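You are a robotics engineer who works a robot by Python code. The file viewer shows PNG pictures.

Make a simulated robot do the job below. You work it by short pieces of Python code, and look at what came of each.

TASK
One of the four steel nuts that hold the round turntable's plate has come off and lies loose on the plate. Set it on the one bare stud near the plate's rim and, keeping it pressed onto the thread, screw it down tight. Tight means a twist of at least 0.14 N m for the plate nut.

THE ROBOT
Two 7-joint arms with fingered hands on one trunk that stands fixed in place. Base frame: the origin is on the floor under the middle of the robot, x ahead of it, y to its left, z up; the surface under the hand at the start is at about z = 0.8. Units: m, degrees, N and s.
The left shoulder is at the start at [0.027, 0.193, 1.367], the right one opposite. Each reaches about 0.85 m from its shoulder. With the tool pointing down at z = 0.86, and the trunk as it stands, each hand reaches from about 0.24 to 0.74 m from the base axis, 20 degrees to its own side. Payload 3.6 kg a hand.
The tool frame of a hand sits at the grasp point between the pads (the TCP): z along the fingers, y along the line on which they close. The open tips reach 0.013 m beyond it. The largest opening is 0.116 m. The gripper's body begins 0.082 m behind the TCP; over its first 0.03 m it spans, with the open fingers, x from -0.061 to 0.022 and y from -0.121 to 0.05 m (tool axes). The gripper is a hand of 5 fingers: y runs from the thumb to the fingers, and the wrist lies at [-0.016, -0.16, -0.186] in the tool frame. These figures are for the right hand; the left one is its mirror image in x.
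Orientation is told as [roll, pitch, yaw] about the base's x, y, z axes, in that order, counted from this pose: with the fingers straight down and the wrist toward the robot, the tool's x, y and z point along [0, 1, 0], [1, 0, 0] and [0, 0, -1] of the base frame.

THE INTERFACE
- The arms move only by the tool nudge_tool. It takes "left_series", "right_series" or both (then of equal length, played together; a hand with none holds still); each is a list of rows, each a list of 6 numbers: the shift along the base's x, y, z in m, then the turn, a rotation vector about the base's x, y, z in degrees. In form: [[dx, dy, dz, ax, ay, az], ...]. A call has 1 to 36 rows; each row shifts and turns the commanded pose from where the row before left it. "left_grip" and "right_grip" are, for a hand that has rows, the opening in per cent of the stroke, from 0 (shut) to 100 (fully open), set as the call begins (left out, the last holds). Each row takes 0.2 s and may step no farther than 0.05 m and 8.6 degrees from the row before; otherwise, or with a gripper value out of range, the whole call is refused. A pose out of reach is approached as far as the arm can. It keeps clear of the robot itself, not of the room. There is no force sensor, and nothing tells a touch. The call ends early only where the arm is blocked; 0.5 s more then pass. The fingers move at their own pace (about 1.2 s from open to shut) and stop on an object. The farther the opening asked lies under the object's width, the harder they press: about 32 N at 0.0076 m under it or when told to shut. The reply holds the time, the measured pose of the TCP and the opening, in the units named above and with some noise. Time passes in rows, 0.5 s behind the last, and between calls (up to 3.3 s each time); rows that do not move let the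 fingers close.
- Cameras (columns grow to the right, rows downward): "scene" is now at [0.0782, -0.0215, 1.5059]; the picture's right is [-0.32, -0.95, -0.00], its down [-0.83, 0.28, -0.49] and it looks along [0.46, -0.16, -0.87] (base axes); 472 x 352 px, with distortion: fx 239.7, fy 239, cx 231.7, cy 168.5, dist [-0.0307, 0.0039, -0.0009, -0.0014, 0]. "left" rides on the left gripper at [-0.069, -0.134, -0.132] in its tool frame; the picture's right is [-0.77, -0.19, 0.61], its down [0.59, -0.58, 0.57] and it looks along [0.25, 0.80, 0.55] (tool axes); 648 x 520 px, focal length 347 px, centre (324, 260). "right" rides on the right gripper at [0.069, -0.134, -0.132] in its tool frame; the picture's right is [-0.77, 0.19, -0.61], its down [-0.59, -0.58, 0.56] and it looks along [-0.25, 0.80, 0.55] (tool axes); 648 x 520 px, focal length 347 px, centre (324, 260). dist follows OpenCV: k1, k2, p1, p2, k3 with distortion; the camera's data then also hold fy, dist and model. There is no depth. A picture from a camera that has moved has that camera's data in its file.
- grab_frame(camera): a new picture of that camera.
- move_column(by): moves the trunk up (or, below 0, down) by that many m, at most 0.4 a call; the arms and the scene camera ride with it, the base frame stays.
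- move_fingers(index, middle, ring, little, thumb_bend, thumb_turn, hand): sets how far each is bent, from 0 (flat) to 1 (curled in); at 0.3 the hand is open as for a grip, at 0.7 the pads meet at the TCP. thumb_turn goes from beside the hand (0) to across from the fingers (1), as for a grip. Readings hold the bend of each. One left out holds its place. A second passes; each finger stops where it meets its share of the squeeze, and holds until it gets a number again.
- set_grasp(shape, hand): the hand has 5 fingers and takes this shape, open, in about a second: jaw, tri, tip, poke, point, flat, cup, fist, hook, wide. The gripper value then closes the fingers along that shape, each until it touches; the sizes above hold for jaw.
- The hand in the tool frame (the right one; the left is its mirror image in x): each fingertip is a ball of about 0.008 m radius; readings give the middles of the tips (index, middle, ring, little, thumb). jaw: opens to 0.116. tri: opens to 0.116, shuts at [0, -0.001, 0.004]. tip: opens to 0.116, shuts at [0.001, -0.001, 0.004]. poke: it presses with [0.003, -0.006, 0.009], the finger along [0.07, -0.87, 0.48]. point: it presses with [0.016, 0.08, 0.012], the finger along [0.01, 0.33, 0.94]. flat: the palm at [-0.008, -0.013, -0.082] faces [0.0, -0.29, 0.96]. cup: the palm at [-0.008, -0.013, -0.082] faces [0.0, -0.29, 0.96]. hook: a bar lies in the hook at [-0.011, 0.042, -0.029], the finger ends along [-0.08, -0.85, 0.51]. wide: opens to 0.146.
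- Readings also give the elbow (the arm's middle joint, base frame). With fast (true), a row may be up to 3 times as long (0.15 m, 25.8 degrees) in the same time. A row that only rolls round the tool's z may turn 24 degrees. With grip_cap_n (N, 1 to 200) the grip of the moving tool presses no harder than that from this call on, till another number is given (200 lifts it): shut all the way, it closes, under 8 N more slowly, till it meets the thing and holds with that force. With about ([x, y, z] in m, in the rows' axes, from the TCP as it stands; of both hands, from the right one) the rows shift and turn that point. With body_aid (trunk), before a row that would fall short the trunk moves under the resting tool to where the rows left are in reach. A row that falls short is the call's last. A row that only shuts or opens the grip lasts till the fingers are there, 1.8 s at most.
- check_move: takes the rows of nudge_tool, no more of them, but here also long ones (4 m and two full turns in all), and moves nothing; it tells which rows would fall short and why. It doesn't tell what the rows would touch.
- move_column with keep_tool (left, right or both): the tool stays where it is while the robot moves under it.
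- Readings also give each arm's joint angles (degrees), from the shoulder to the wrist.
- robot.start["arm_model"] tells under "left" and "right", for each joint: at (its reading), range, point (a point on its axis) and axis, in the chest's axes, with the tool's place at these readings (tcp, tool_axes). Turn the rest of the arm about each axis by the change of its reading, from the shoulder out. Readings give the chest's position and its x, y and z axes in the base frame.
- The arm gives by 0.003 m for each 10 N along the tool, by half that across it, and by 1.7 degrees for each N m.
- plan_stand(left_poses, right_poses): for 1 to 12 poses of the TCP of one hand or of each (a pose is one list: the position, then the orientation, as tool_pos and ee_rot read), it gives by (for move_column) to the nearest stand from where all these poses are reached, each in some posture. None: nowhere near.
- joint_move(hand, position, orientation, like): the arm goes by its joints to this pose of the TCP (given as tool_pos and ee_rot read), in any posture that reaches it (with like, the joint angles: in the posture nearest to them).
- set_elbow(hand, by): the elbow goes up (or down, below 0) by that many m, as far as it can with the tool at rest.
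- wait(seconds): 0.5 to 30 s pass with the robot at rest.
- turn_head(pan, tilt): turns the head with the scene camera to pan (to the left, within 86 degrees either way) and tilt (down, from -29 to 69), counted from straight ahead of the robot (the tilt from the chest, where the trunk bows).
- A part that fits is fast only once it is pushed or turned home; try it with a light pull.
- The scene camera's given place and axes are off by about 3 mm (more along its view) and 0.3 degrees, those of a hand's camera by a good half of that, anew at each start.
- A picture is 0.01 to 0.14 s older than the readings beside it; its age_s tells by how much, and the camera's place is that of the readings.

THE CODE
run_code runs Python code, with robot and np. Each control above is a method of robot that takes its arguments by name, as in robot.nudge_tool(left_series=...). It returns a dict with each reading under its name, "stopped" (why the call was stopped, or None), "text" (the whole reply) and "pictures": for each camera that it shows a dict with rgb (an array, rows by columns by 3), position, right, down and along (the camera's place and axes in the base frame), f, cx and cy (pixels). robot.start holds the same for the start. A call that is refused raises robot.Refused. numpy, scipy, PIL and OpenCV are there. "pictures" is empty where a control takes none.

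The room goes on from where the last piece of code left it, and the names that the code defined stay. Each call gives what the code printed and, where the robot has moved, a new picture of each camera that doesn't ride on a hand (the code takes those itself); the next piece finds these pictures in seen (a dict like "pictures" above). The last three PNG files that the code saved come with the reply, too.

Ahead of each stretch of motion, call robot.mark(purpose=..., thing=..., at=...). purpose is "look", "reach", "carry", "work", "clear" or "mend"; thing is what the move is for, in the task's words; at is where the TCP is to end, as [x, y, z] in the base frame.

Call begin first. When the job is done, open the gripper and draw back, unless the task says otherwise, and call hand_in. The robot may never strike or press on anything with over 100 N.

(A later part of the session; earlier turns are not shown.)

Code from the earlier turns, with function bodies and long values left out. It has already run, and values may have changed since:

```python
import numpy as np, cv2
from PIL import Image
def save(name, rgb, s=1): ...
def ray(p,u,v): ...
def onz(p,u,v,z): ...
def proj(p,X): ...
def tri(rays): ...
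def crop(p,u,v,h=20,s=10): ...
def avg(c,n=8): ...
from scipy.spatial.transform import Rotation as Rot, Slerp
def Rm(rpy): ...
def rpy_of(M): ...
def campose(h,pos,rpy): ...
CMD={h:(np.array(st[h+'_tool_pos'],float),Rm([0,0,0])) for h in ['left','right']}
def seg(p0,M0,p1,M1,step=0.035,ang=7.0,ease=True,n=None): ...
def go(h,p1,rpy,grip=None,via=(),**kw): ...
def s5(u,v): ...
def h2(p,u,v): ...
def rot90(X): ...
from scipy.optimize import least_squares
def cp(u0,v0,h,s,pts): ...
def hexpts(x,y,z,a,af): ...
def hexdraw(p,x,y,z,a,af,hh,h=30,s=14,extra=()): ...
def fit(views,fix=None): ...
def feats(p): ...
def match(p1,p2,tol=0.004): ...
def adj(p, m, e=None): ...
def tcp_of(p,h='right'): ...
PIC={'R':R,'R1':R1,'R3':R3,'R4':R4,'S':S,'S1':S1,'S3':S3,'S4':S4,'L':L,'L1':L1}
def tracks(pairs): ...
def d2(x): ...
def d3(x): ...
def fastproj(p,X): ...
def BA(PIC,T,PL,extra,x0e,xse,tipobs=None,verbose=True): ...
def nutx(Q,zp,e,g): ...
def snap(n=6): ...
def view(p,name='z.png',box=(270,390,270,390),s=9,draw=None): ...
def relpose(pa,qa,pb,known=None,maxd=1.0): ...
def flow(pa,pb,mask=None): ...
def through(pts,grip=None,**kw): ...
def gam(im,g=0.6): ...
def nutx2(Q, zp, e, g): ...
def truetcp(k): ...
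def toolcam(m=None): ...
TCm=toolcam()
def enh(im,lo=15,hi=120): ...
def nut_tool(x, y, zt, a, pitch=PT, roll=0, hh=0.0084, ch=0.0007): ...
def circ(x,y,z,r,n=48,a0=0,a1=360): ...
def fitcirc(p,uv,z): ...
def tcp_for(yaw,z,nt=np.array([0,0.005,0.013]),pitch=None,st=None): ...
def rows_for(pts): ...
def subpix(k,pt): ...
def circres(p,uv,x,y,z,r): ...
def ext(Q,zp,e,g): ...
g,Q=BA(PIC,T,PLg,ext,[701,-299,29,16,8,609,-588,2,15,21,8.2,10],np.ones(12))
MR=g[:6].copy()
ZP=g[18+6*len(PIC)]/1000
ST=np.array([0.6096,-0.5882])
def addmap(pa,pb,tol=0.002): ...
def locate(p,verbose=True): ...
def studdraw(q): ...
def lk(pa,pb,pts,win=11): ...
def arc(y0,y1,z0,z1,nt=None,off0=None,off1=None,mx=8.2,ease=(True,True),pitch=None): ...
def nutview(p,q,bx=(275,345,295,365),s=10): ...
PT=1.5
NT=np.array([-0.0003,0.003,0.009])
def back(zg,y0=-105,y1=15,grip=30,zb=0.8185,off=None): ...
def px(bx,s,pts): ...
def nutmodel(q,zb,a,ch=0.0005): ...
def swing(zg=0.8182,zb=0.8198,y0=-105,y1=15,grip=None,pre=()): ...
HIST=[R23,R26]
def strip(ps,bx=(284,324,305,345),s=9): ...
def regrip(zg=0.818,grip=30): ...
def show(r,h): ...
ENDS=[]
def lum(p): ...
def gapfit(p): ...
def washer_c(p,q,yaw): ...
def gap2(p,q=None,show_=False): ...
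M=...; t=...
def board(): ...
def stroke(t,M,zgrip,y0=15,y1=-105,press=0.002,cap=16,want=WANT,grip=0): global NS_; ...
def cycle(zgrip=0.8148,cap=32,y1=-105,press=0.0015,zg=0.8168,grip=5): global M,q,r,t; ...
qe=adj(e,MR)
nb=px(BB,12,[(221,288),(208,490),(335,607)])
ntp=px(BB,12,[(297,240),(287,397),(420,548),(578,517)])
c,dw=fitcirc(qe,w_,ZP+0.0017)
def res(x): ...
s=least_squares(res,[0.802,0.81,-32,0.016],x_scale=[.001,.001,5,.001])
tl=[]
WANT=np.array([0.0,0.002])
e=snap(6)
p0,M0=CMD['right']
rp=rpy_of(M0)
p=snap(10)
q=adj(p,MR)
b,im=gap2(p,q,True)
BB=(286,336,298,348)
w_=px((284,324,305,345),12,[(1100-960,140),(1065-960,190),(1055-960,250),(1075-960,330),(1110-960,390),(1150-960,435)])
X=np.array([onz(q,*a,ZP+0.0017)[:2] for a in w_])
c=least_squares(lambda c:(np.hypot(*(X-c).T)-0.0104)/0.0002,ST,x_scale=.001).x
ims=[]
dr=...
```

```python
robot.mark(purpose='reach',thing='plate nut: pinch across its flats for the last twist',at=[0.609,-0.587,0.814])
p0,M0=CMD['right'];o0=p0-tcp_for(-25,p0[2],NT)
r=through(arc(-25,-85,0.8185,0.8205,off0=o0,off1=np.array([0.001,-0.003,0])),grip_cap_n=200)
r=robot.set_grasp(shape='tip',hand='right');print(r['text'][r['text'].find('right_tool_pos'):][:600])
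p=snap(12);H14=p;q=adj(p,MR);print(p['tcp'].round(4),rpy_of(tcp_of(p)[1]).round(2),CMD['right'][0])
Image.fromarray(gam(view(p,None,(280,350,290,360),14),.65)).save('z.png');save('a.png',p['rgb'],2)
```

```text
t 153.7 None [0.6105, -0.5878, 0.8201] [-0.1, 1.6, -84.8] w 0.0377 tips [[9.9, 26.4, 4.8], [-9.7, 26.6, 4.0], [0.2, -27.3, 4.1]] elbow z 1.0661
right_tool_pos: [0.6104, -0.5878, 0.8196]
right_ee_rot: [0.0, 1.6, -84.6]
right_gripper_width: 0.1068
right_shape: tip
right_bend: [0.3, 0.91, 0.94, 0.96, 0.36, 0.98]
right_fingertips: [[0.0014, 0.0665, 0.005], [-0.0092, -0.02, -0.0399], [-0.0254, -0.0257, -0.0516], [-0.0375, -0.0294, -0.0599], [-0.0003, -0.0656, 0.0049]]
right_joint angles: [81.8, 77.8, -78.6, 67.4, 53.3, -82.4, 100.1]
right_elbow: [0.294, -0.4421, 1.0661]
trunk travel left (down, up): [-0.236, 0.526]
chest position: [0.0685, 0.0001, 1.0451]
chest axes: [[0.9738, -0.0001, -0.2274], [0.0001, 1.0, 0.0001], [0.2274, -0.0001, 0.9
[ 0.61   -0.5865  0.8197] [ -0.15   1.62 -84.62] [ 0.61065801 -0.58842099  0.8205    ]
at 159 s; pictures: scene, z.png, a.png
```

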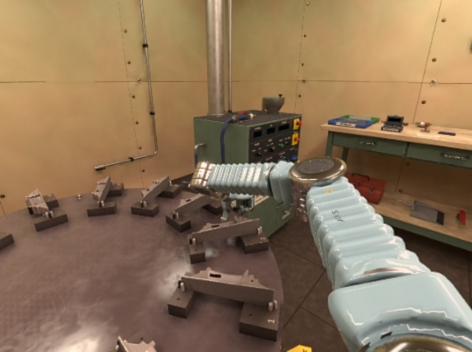

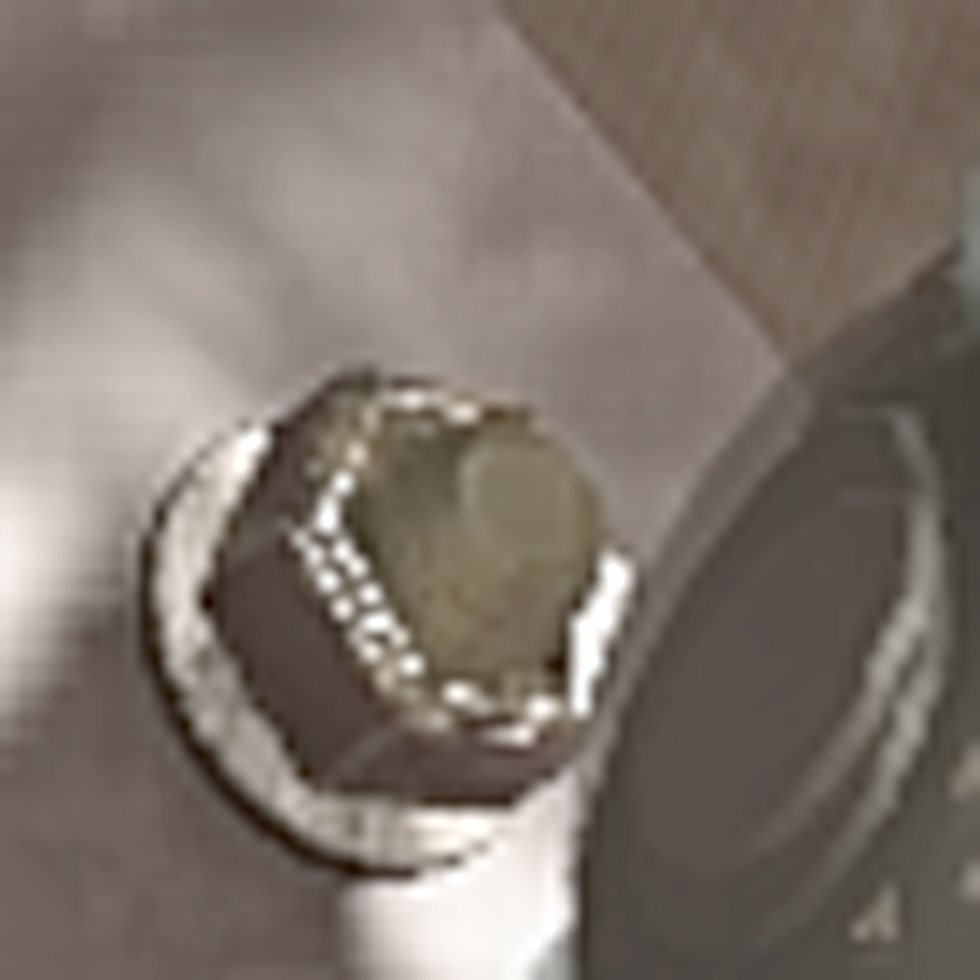

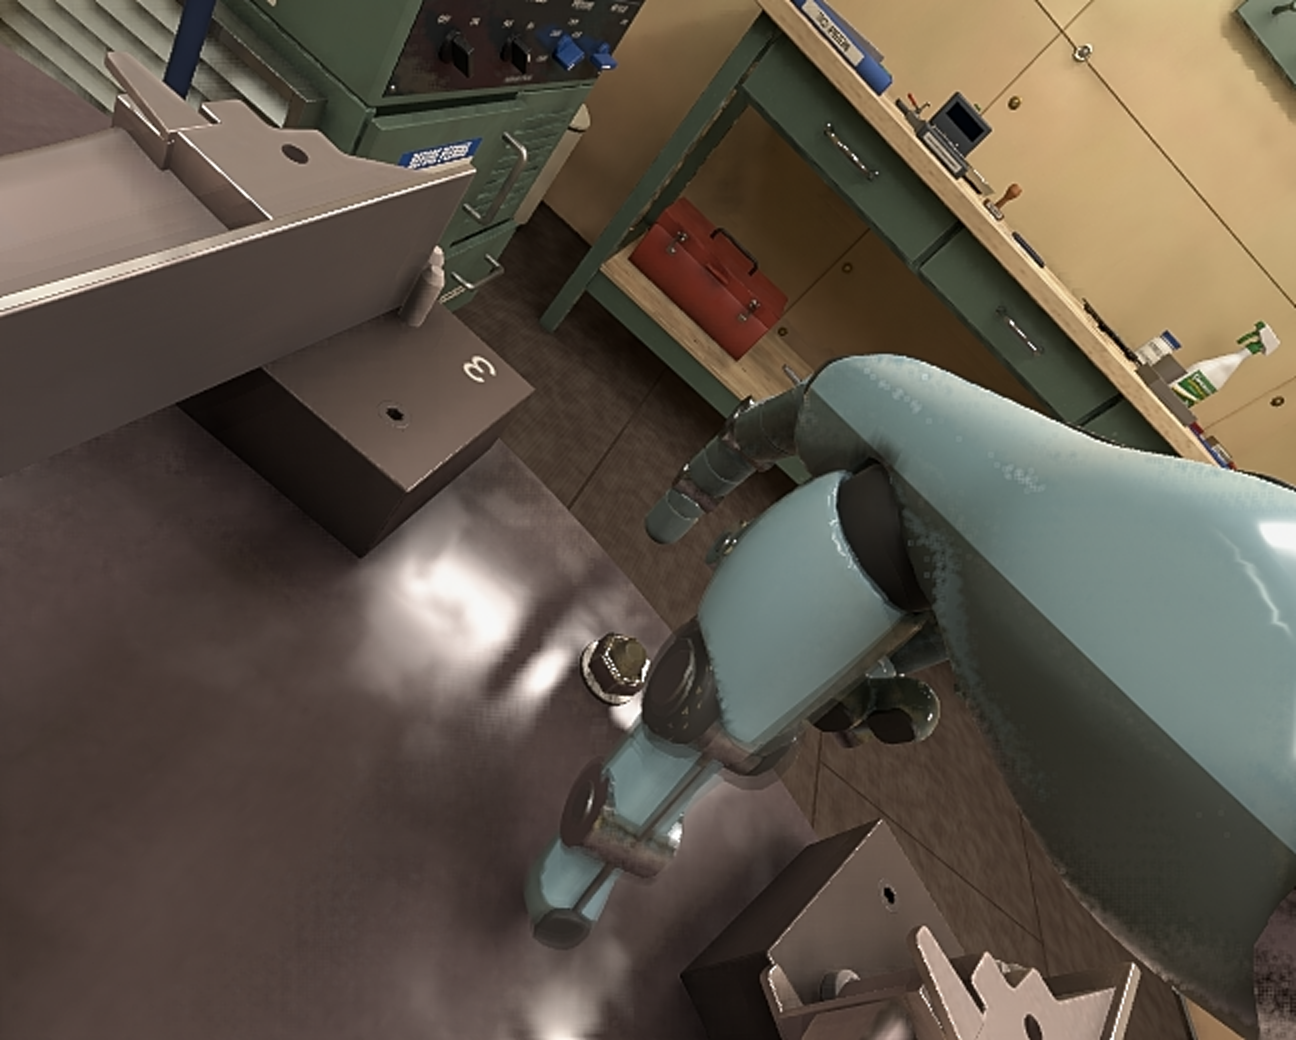

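```python
BB=(280,350,290,360)
w_=px(BB,14,[(255,428),(205,455),(168,510),(155,590),(165,660),(200,730),(250,795),(320,845),(400,864),(460,848)])
nb=px(BB,14,[(272,432),(200,595),(318,788),(510,806)]);ntp=px(BB,14,[(368,372),(285,535),(412,722),(592,738),(638,572)])
def fullfit(q,w_,nb,ib,ntp,it,a0):
    X=np.array([onz(q,*a,ZP+0.0017)[:2] for a in w_]);s=least_squares(lambda c:np.r_[(np.hypot(*(X-c[:2]).T)-c[2])/0.0002,(c[2]-0.0104)/0.0001],[*ST,0.0104],x_scale=.001).x;c=s[:2]
    def res(x): return np.r_[(proj(q,hexpts(*c,x[0],x[2],x[3]))[ib]-nb).ravel(),(proj(q,hexpts(*c,x[1],x[2],x[3]))[it]-ntp).ravel()]
    f=least_squares(res,[0.802,0.81,a0,0.016],x_scale=[.001,.001,5,.001]);print('washer',s.round(4),'corners above washer',((f.x[:2]-ZP-0.0017)*1000).round(2),'angle',f.x[2].round(1),'af',f.x[3].round(4),f.fun.round(1))
    return c,f.x,[(proj(q,hexpts(*c,f.x[0],f.x[2],f.x[3])),(0,255,255)),(proj(q,hexpts(*c,f.x[1],f.x[2],f.x[3])),(255,0,0)),(proj(q,circ(*c,ZP+0.0017,s[2])),(0,255,0)),(proj(q,circ(*c,ZP+0.0149,0.0041)),(255,255,0))]
c,x,dr=fullfit(q,w_,nb,[0,5,4,3],ntp,[0,5,4,3,2],-30)
print('stud in tool',(tcp_of(p)[1].T@(np.array([*c,0.81])-p['tcp'])).round(4))
Image.fromarray(gam(view(p,None,BB,14,dr),.65)).save('z.png')
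```

```text
washer [ 0.6108 -0.5905  0.0103] corners above washer [2.25 8.71] angle -26.0 af 0.0162 [-0.4  0.1  0.3 -0.1  0.4 -0.2 -0.6 -0.2 -1.2 -0.4  0.4 -0.6  0.1 -0.1 -0.   0.2  0.2  0.3]
stud in tool [0.0005 0.0044 0.0096]
at 159 s; pictures: z.png
```

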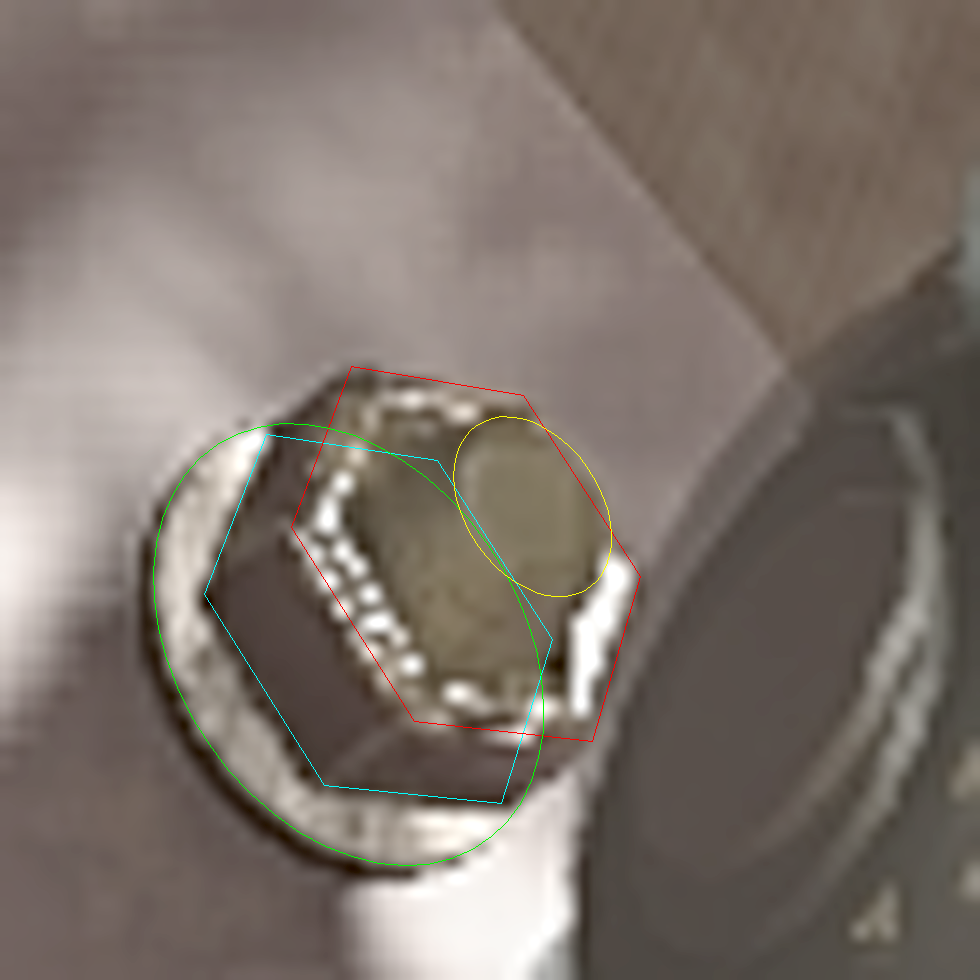

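```python
p0,M0=CMD['right'];p1=np.array([0.6115,-0.5908,0.8146])
pts=[(p0+(p1-p0)*np.array([a,a,b]),[0,PT,y]) for a,b,y in [(0.2,0,-85),(0.4,0.1,-85),(0.6,0.15,-83),(0.8,0.2,-77),(0.9,0.3,-69),(1,0.5,-61),(1,0.8,-55),(1,1,-52)]]
r=through(pts,grip=34)
p=snap(12);H15=p;q=adj(p,MR);print(p['tcp'].round(4),rpy_of(tcp_of(p)[1]).round(2),CMD['right'][0]);print(r['right_fingertips'])
BB=(285,345,300,360)
Image.fromarray(gam(view(p,None,BB,16),.65)).save('z.png')
```

```text
t 164.5 None [0.6107, -0.5906, 0.8139] [0.1, 1.3, -52.0] w 0.0422 tips [[1.1, 27.8, 4.0], [-8.9, -19.5, -41.1], [1.7, -29.4, 5.3]] elbow z 1.0894
[ 0.6105 -0.5907  0.8137] [  0.05   1.32 -52.04] [ 0.6115 -0.5908  0.8146]
[[0.0011, 0.0278, 0.004], [-0.0089, -0.0195, -0.0411], [-0.0254, -0.0257, -0.0516], [-0.0375, -0.0294, -0.0599], [0.0017, -0.0294, 0.0053]]
at 164 s; pictures: scene, z.png
```

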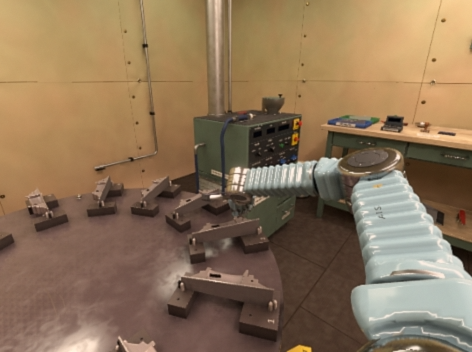

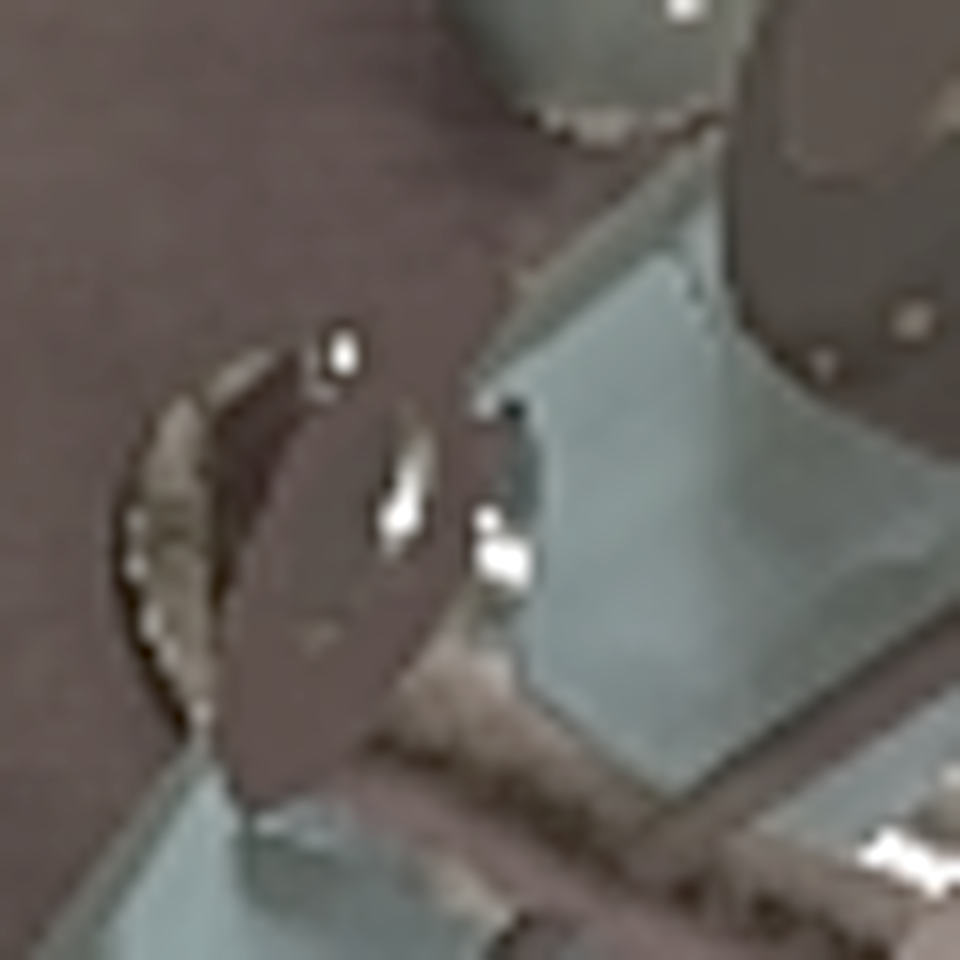

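```python
w_=px(BB,16,[(265,348),(215,372),(168,405),(135,470),(125,540),(140,620),(185,715)])
X=np.array([onz(q,*a,ZP+0.0017)[:2] for a in w_]);c=least_squares(lambda c:(np.hypot(*(X-c).T)-0.0104)/0.0002,ST,x_scale=.001).x
Mq=tcp_of(p)[1];sit=Mq.T@(np.array([*c,0.81])-p['tcp']);print(c,sit.round(4))
d=Mq@np.array([sit[0]-0.0016,sit[1]-0.0002,0]);d[2]=0;print(d.round(4))
```

```text
[ 0.61055445 -0.58894644] [ 0.0011 -0.0013  0.0037]
[-0.0013  0.0009  0.    ]
at 164 s; pictures: none, as the robot has not moved
```

```python
robot.mark(purpose='work',thing='plate nut: last twist, pressed, to make it tight',at=[0.611,-0.590,0.813])
pa=CMD['right'][0]+np.array([-0.0006,0.0005,0]);pb=pa-[0,0,0.001]
r=through([(pa,[0,PT,-52])]*4+[(pb,[0,PT,-52])],grip=5)
G0=snap(8);print('  ',G0['tcp'].round(4),rpy_of(tcp_of(G0)[1]).round(2))
r=through([(pb+[0,-0.0002*i,0],[0,PT,y]) for i,y in enumerate([-55,-59.5,-64,-68])])
G1=snap(8);print('  ',G1['tcp'].round(4),rpy_of(tcp_of(G1)[1]).round(2),CMD['right'][0].round(4))
Image.fromarray(np.hstack([gam(view(x,None,(285,345,295,355),8),.6) for x in (H15,G0,G1)])).save('z.png')
```

```text
t 167.1 None [0.6171, -0.5827, 0.8115] [0.5, 1.5, -51.2] w 0.0047 tips [[2.5, 2.6, 2.1], [-10.2, -21.8, -45.6], [1.8, -8.2, -0.2]] elbow z 1.0887
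   [ 0.6164 -0.5816  0.8124] [  0.42   1.53 -51.39]
t 168.4 None [0.6196, -0.583, 0.8131] [1.0, 1.8, -67.2] w 0.0109 tips [[1.8, 6.0, 2.8], [-10.3, -20.0, -42.2], [0.8, -13.9, 4.2]] elbow z 1.079
   [ 0.6188 -0.5827  0.8139] [  1.02   1.97 -67.21] [ 0.6109 -0.5909  0.8136]
at 168 s; pictures: scene, z.png
```

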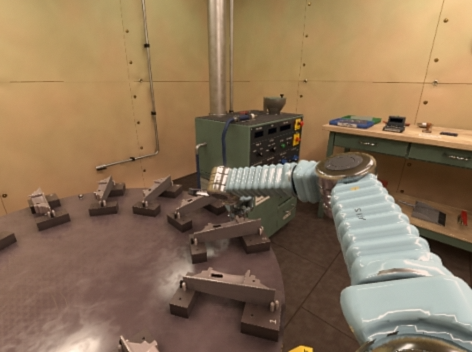

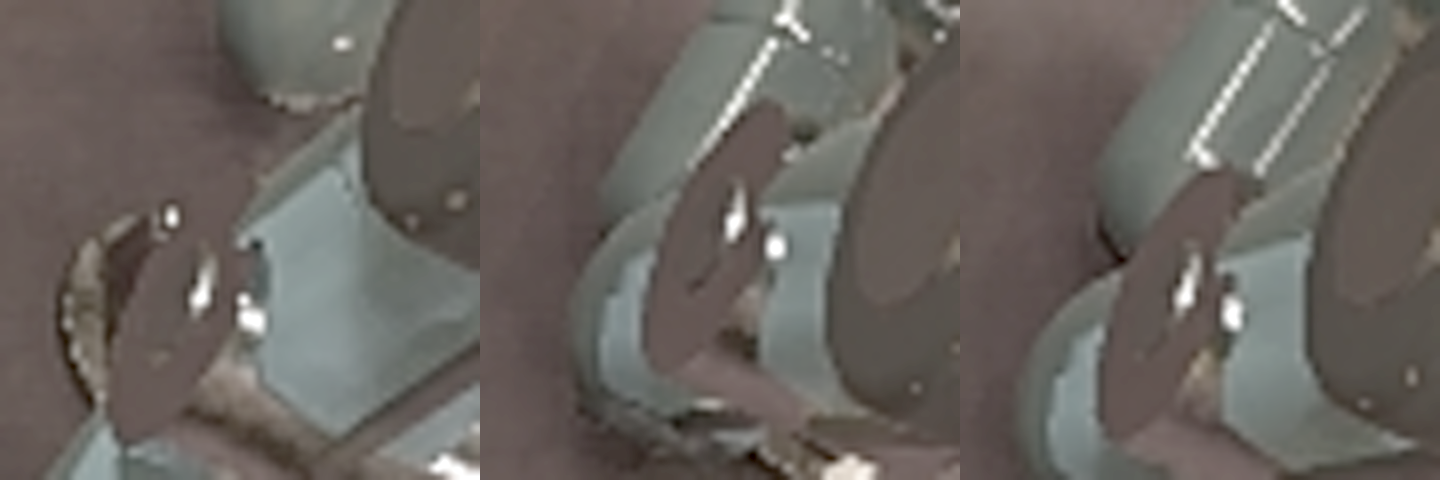

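```python
robot.mark(purpose='mend',thing='pinch slid off the plate nut: let go',at=[0.611,-0.591,0.815])
p0,M0=CMD['right'];rp=rpy_of(M0)
r=through([(p0+[0,0,0.001],rp),(p0+[0,0,0.002],rp)],grip=40)
p=snap(12);H16=p;q=adj(p,MR);print(p['tcp'].round(4),rpy_of(tcp_of(p)[1]).round(2),CMD['right'][0])
Image.fromarray(gam(view(p,None,BB,16),.65)).save('z.png')
S20=avg('scene');save('a.png',S20['rgb'],3)
```

```text
t 169.4 None [0.611, -0.5886, 0.8151] [0.2, 1.6, -67.9] w 0.052 tips [[0.0, 32.2, 4.0], [-9.7, -18.7, -40.9], [0.8, -33.5, 4.9]] elbow z 1.0785
[ 0.6119 -0.5894  0.8151] [  0.1    1.68 -68.07] [ 0.6109 -0.5909  0.8156]
at 169 s; pictures: scene, z.png, a.png
```

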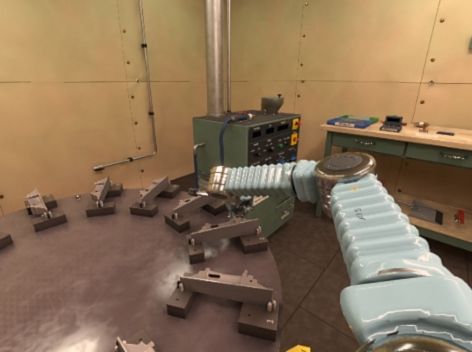

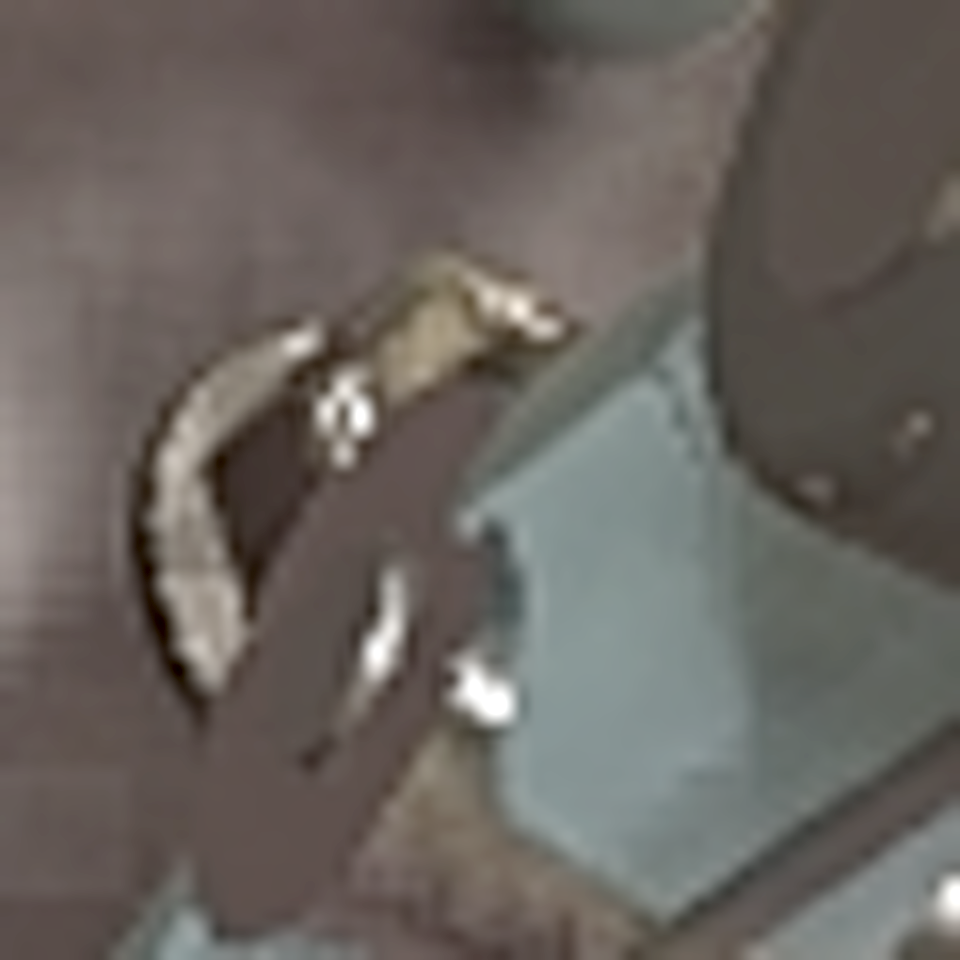

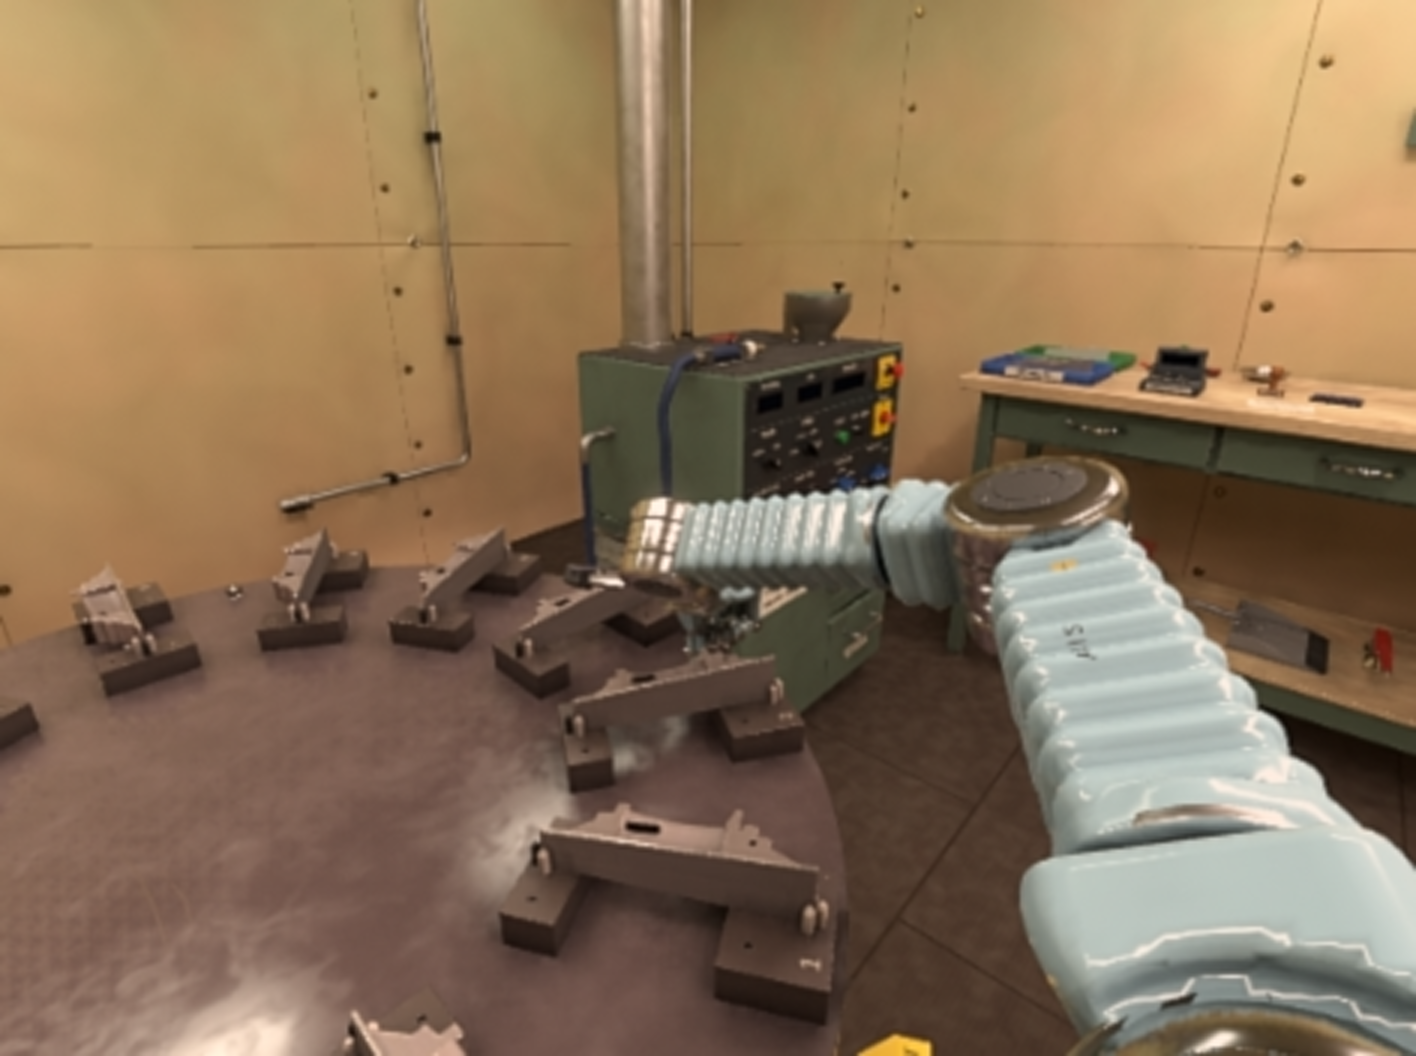

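```python
def appar(p,w_):
    q=adj(p,MR);X=np.array([onz(q,*a,ZP+0.0017)[:2] for a in w_]);c=least_squares(lambda c:(np.hypot(*(X-c).T)-0.0104)/0.0002,ST,x_scale=.001).x
    sit=tcp_of(p)[1].T@(np.array([*c,0.81])-p['tcp']);return c,sit-np.array([0.0017,0.0007,0])
w_=px(BB,16,[(315,325),(250,345),(190,400),(155,470),(148,530),(165,610),(205,690)])
c,sit=appar(H16,w_);print(c,sit.round(4))
_=fullfit(adj(H16,MR),w_,px(BB,16,[(205,470)]),[5],px(BB,16,[(435,252),(312,410),(578,328)]),[0,5,1],-30)
SS=np.array([0.6094,-0.5901]);NP=np.array([0.0013,-0.0005,0.004]);CO=np.array([0.0003,-0.0007,0])
def pin(y,z,off=0): return (tcp_for(y,z,NP,PT,SS)+CO+off,[0,PT,y])
robot.mark(purpose='reach',thing='plate nut: pinch across its flats',at=[0.609,-0.591,0.8135])
r=through([pin(-65,0.8155),pin(-59,0.815),pin(-55,0.8145)],grip=34)
p=snap(10);H17=p;print(p['tcp'].round(4),CMD['right'][0].round(4))
Image.fromarray(gam(view(p,None,BB,16),.65)).save('z.png')
```

```text
[ 0.61228468 -0.59044254] [-0.0018  0.0006  0.0051]
washer [ 0.6123 -0.5905  0.0104] corners above washer [2.55 8.43] angle -20.8 af 0.0161 [ 0.7  0.9 -1.3  0.5 -0.2  0.2  2.4  0.5]
t 170.5 None [0.609, -0.59, 0.8152] [-0.2, 1.4, -54.8] w 0.0405 tips [[-0.4, 26.9, 4.1], [-10.2, -19.7, -41.1], [0.6, -28.0, 5.5]] elbow z 1.0895
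[ 0.6086 -0.5897  0.8146] [ 0.609  -0.592   0.8145]
at 170 s; pictures: scene, z.png
```

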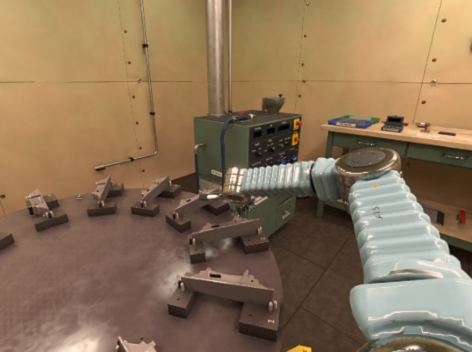

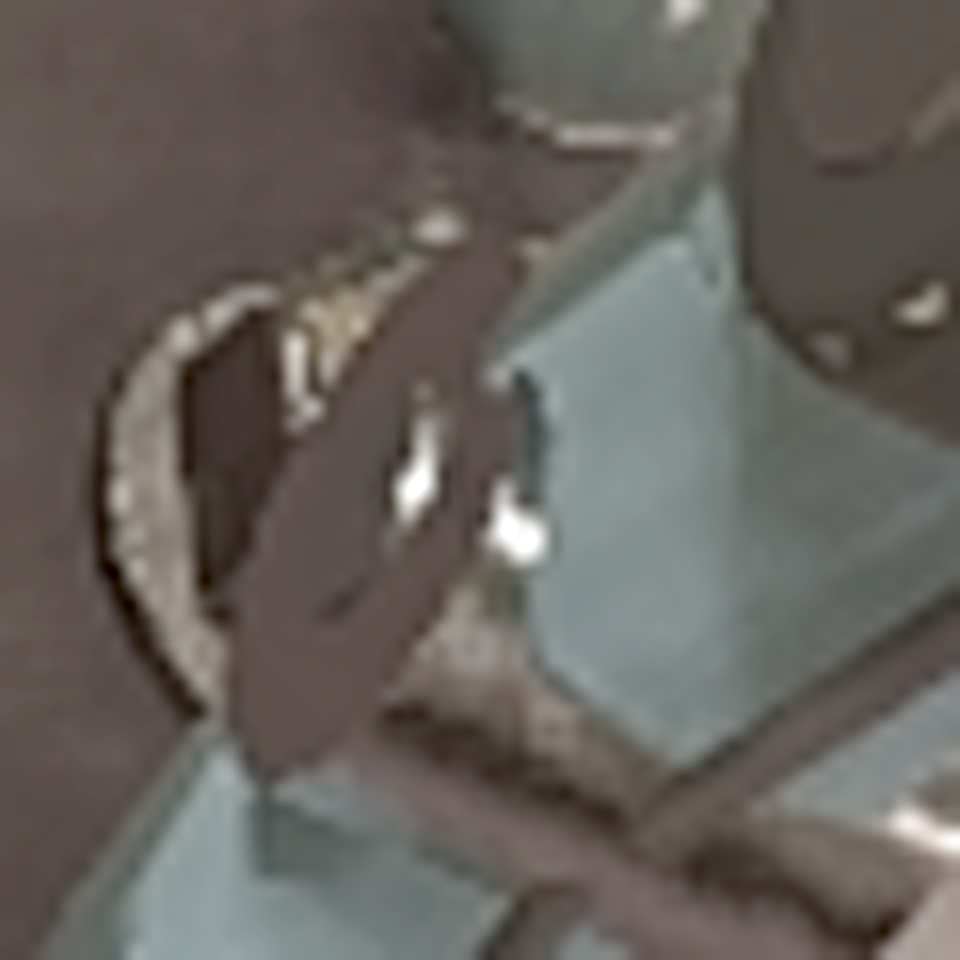

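```python
w_=px(BB,16,[(270,284),(205,303),(150,358),(115,430),(107,500),(128,590),(165,660),(200,705)])
c,sit=appar(H17,w_);print(c,sit.round(4))
qq=adj(H17,MR)
def edge_angle(q,a,b,z):
    A=onz(q,*a,z);B=onz(q,*b,z);d=B-A;return (np.degrees(np.arctan2(d[1],d[0]))+90)%60-60
print('flat normal H17',edge_angle(qq,*px(BB,16,[(183,385),(194,590)]),0.803))
print('H15',edge_angle(adj(H15,MR),*px(BB,16,[(207,425),(210,620)]),0.803))
print('H16',edge_angle(adj(H16,MR),*px(BB,16,[(205,480),(247,610)]),0.803))
B14=(280,350,290,360);print('H14',edge_angle(adj(H14,MR),*px(B14,14,[(203,605),(305,778)]),0.803),edge_angle(adj(H14,MR),*px(B14,14,[(335,798),(505,808)]),0.803),edge_angle(adj(H14,MR),*px(B14,14,[(270,435),(203,590)]),0.803))
B12=(262,332,300,370);print('E12',edge_angle(adj(ENDS[-2],MR),*px(B12,12,[(220,295),(208,470)]),0.803),edge_angle(adj(ENDS[-2],MR),*px(B12,12,[(215,495),(330,605)]),0.803))
# index ball outline against its readings
for pp,tip,nm in [(H17,[-0.0004,0.0269,0.0041],'H17'),(H15,[0.0011,0.0278,0.004],'H15')]:
    print(nm,((proj(TCm,tip)-[285,300]+.5)*16).round())
```

```text
[ 0.61106705 -0.5893851 ] [0.0006 0.0006 0.0045]
flat normal H17 -3.20571220506136
H15 -2.9794450948908207
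H16 -58.83617125660078
H14 -58.267467058073805 -53.89871612694151 -57.79951162890114
E12 -58.97709342807849 -57.79507150009428
H17 [671.  -2.]
H15 [648. -39.]
at 170 s; pictures: none, as the robot has not moved
```

```python
robot.mark(purpose='work',thing='plate nut: last twist, pressed, to make it tight',at=[0.609,-0.590,0.813])
o=np.array([0.0004,-0.0005,0])
r=through([pin(-55,0.8135,o)]*4+[pin(-55,0.8122,o)],grip=0,grip_cap_n=14)
G2=snap(8);print('  ',G2['tcp'].round(4),rpy_of(tcp_of(G2)[1]).round(2),CMD['right'][0].round(4))
Image.fromarray(np.hstack([gam(view(x,None,(285,345,295,355),10),.6) for x in (H17,G2)])).save('z.png')
```

```text
t 172.0 None [0.6085, -0.5924, 0.8134] [-0.2, 1.2, -54.8] w 0.0134 tips [[0.4, 16.4, 4.6], [-10.0, -22.2, -40.8], [1.0, -18.2, 5.2]] elbow z 1.0845
   [ 0.6082 -0.5924  0.8141] [ -0.22   1.32 -54.78] [ 0.6094 -0.5925  0.8122]
at 172 s; pictures: scene, z.png
```

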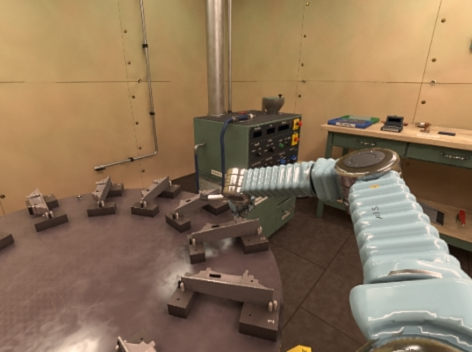

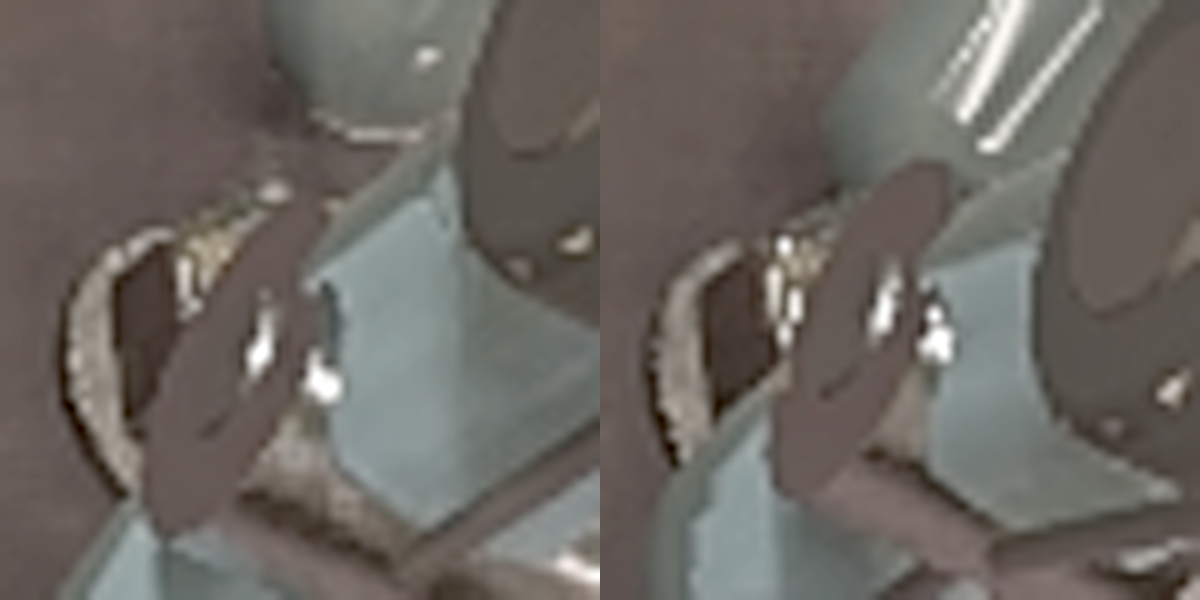

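```python
r=through([pin(y,0.8128,o) for y in [-57,-61,-66,-71,-75]])
G3=snap(8);print('  ',G3['tcp'].round(4),rpy_of(tcp_of(G3)[1]).round(2),CMD['right'][0].round(4))
Image.fromarray(np.hstack([gam(view(x,None,(285,345,295,355),10),.6) for x in (G2,G3)])).save('z.png')
```

```text
t 173.5 None [0.6092, -0.5912, 0.8132] [0.0, 1.4, -74.7] w 0.0119 tips [[1.4, 11.3, 3.7], [-9.0, -21.8, -48.7], [-1.0, -16.6, 3.2]] elbow z 1.0693
   [ 0.6091 -0.5908  0.8131] [  0.01   1.57 -74.65] [ 0.609  -0.5922  0.8128]
at 174 s; pictures: scene, z.png
```

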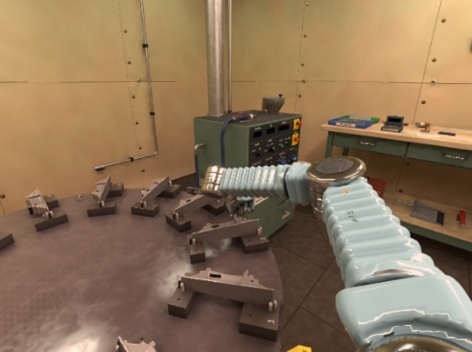

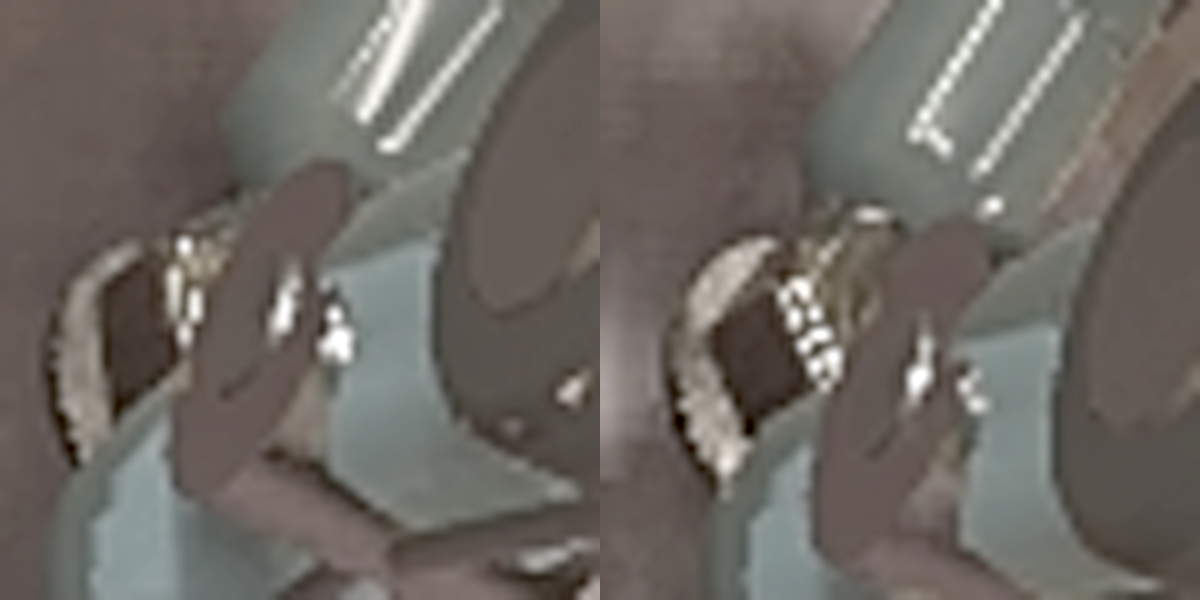

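```python
def relrot(pa,pb):
    # rotation and shift of the hand between two near poses, from tracked features with rough depths
    ga=cv2.cvtColor(pa['rgb'],cv2.COLOR_RGB2GRAY);gb=cv2.cvtColor(pb['rgb'],cv2.COLOR_RGB2GRAY)
    mask=np.full(ga.shape,255,np.uint8);cv2.fillPoly(mask,[np.array([(275,300),(340,195),(410,165),(648,225),(648,520),(590,520),(470,385),(275,385)])],0)
    k=cv2.goodFeaturesToTrack(ga,400,0.02,6,mask=mask);n,s_,e=cv2.calcOpticalFlowPyrLK(ga,gb,k,None,winSize=(13,13),maxLevel=2)
    k=k[s_[:,0]==1,0];n=n[s_[:,0]==1,0];qa=adj(pa,MR);X=[];Y=[]
    for a,b in zip(k,n):
        o_,d=ray(qa,*a);P8=o_+d*(0.8-o_[2])/d[2] if d[2]<-0.05 else None
        P87=o_+d*(0.885-o_[2])/d[2] if d[2]<-0.05 else None
        if P8 is not None and (np.linalg.norm(P8[:2]-[0.745,-0.15])<0.56 or np.linalg.norm(P87[:2]-[0.745,-0.15])<0.53): continue
        X.append(o_+1.6*d);Y.append(b)
    X=np.array(X);Y=np.array(Y)
    def f(w):
        W=Rot.from_rotvec(w,degrees=True).as_matrix();qq=dict(qa);qq.update({k_:W@qa[k_] for k_ in ['right','down','along']});return (proj(qq,X)-Y).ravel()
    s=least_squares(f,np.zeros(3),loss='soft_l1',f_scale=0.15);return s.x.round(3),len(X)
r=through([pin(-75,0.8126,o)]*3,grip=0,grip_cap_n=21)
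G4=snap(8);print('  ',G4['tcp'].round(4),rpy_of(tcp_of(G4)[1]).round(2),relrot(G3,G4))
Image.fromarray(np.hstack([gam(view(x,None,(285,345,295,355),10),.6) for x in (G3,G4)])).save('z.png')
```

```text
t 174.2 None [0.6094, -0.5913, 0.8133] [0.2, 1.2, -74.5] w 0.0107 tips [[1.4, 11.3, 3.7], [-8.4, -18.7, -53.7], [-1.0, -16.6, 3.2]] elbow z 1.0709
   [ 0.6094 -0.5909  0.8134] [  0.22   1.24 -74.53] (array([-0.148, -0.315,  0.022]), 115)
at 174 s; pictures: scene, z.png
```

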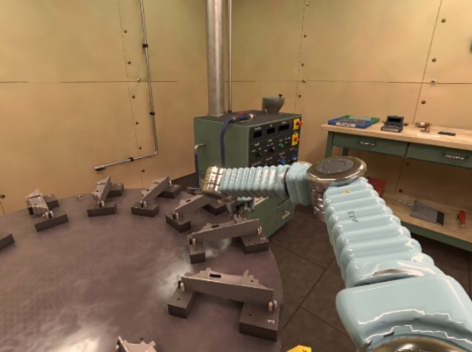

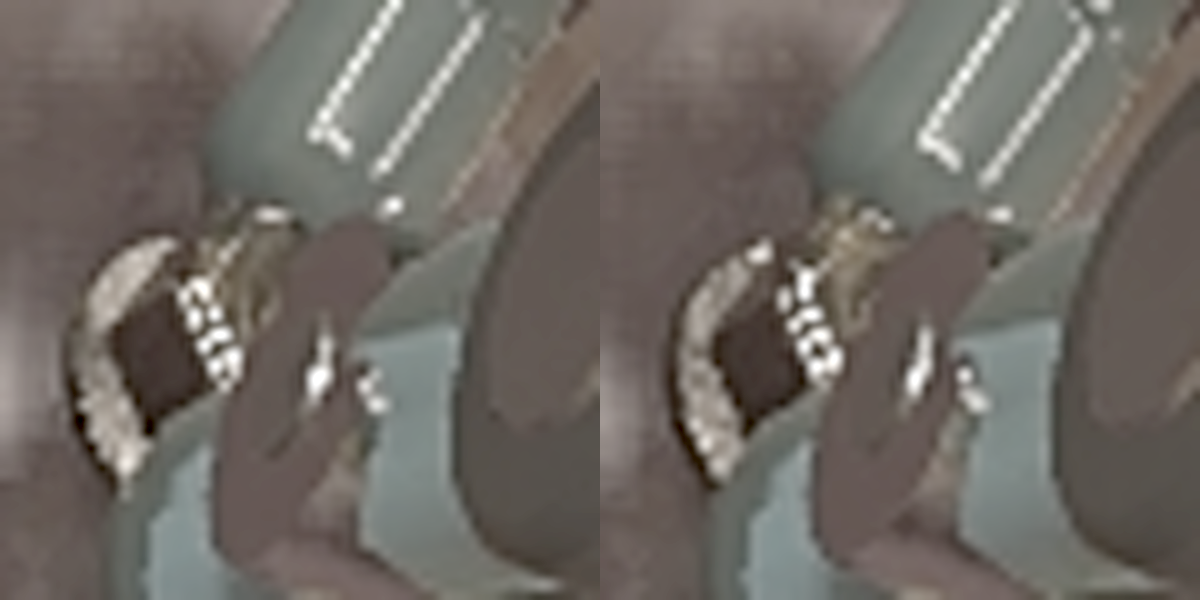

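```python
r=through([pin(y,0.8126,o) for y in [-78,-81]])
G5=snap(8);print('  ',G5['tcp'].round(4),rpy_of(tcp_of(G5)[1]).round(2))
Image.fromarray(np.hstack([gam(view(x,None,(285,345,295,355),10),.6) for x in (G4,G5)])).save('z.png')
```

```text
t 175.1 None [0.6088, -0.5915, 0.8133] [0.2, 1.5, -80.3] w 0.0107 tips [[1.4, 11.3, 3.7], [-8.5, -20.1, -55.5], [-1.0, -16.6, 3.2]] elbow z 1.0652
   [ 0.6086 -0.5911  0.814 ] [  0.17   1.5  -80.41]
at 175 s; pictures: scene, z.png
```

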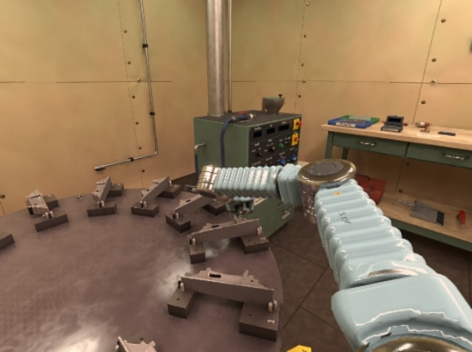

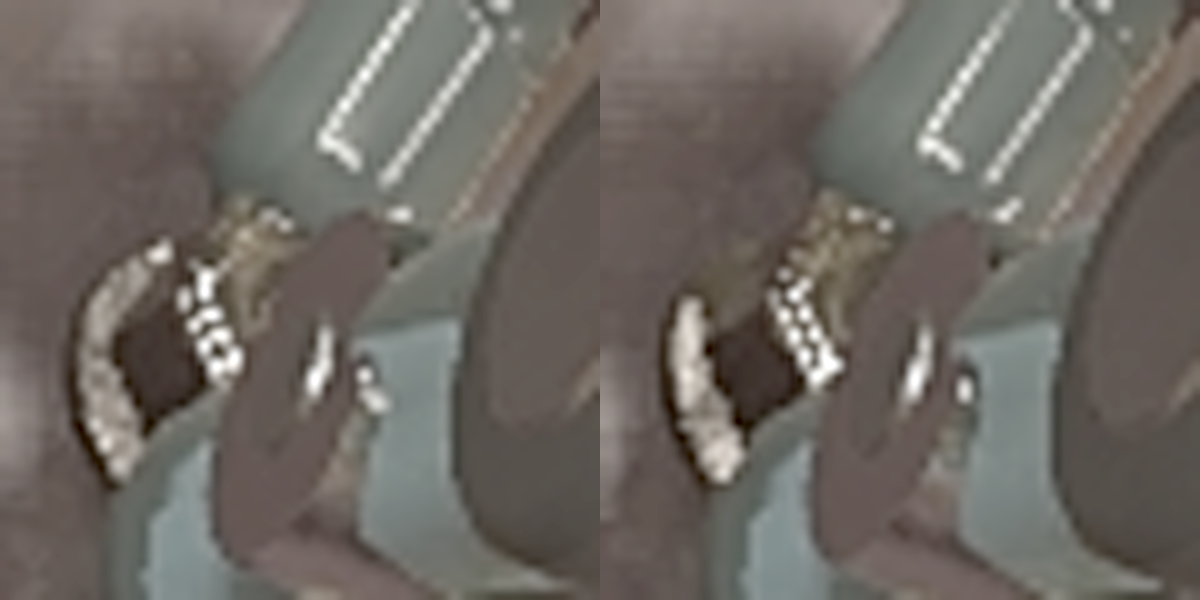

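```python
robot.mark(purpose='clear',thing='let go of the plate nut',at=[0.609,-0.591,0.816])
r=through([pin(-81,0.8138,o),pin(-81,0.8155,o)],grip=55)
G6=snap(12);print('  ',G6['tcp'].round(4),rpy_of(tcp_of(G6)[1]).round(2),relrot(G5,G6))
BB=(280,340,295,355)
Image.fromarray(gam(view(G6,None,BB,16),.65)).save('z.png')
```

```text
t 175.9 None [0.6083, -0.5909, 0.8141] [0.0, 1.7, -80.6] w 0.0255 tips [[-0.5, 26.2, 3.3], [-9.4, -20.3, -53.1], [-1.2, -28.1, 5.5]] elbow z 1.0704
   [ 0.6072 -0.5916  0.8152] [ -0.1    1.57 -80.81] (array([ 0.21 ,  0.238, -0.415]), 113)
at 176 s; pictures: scene, z.png
```

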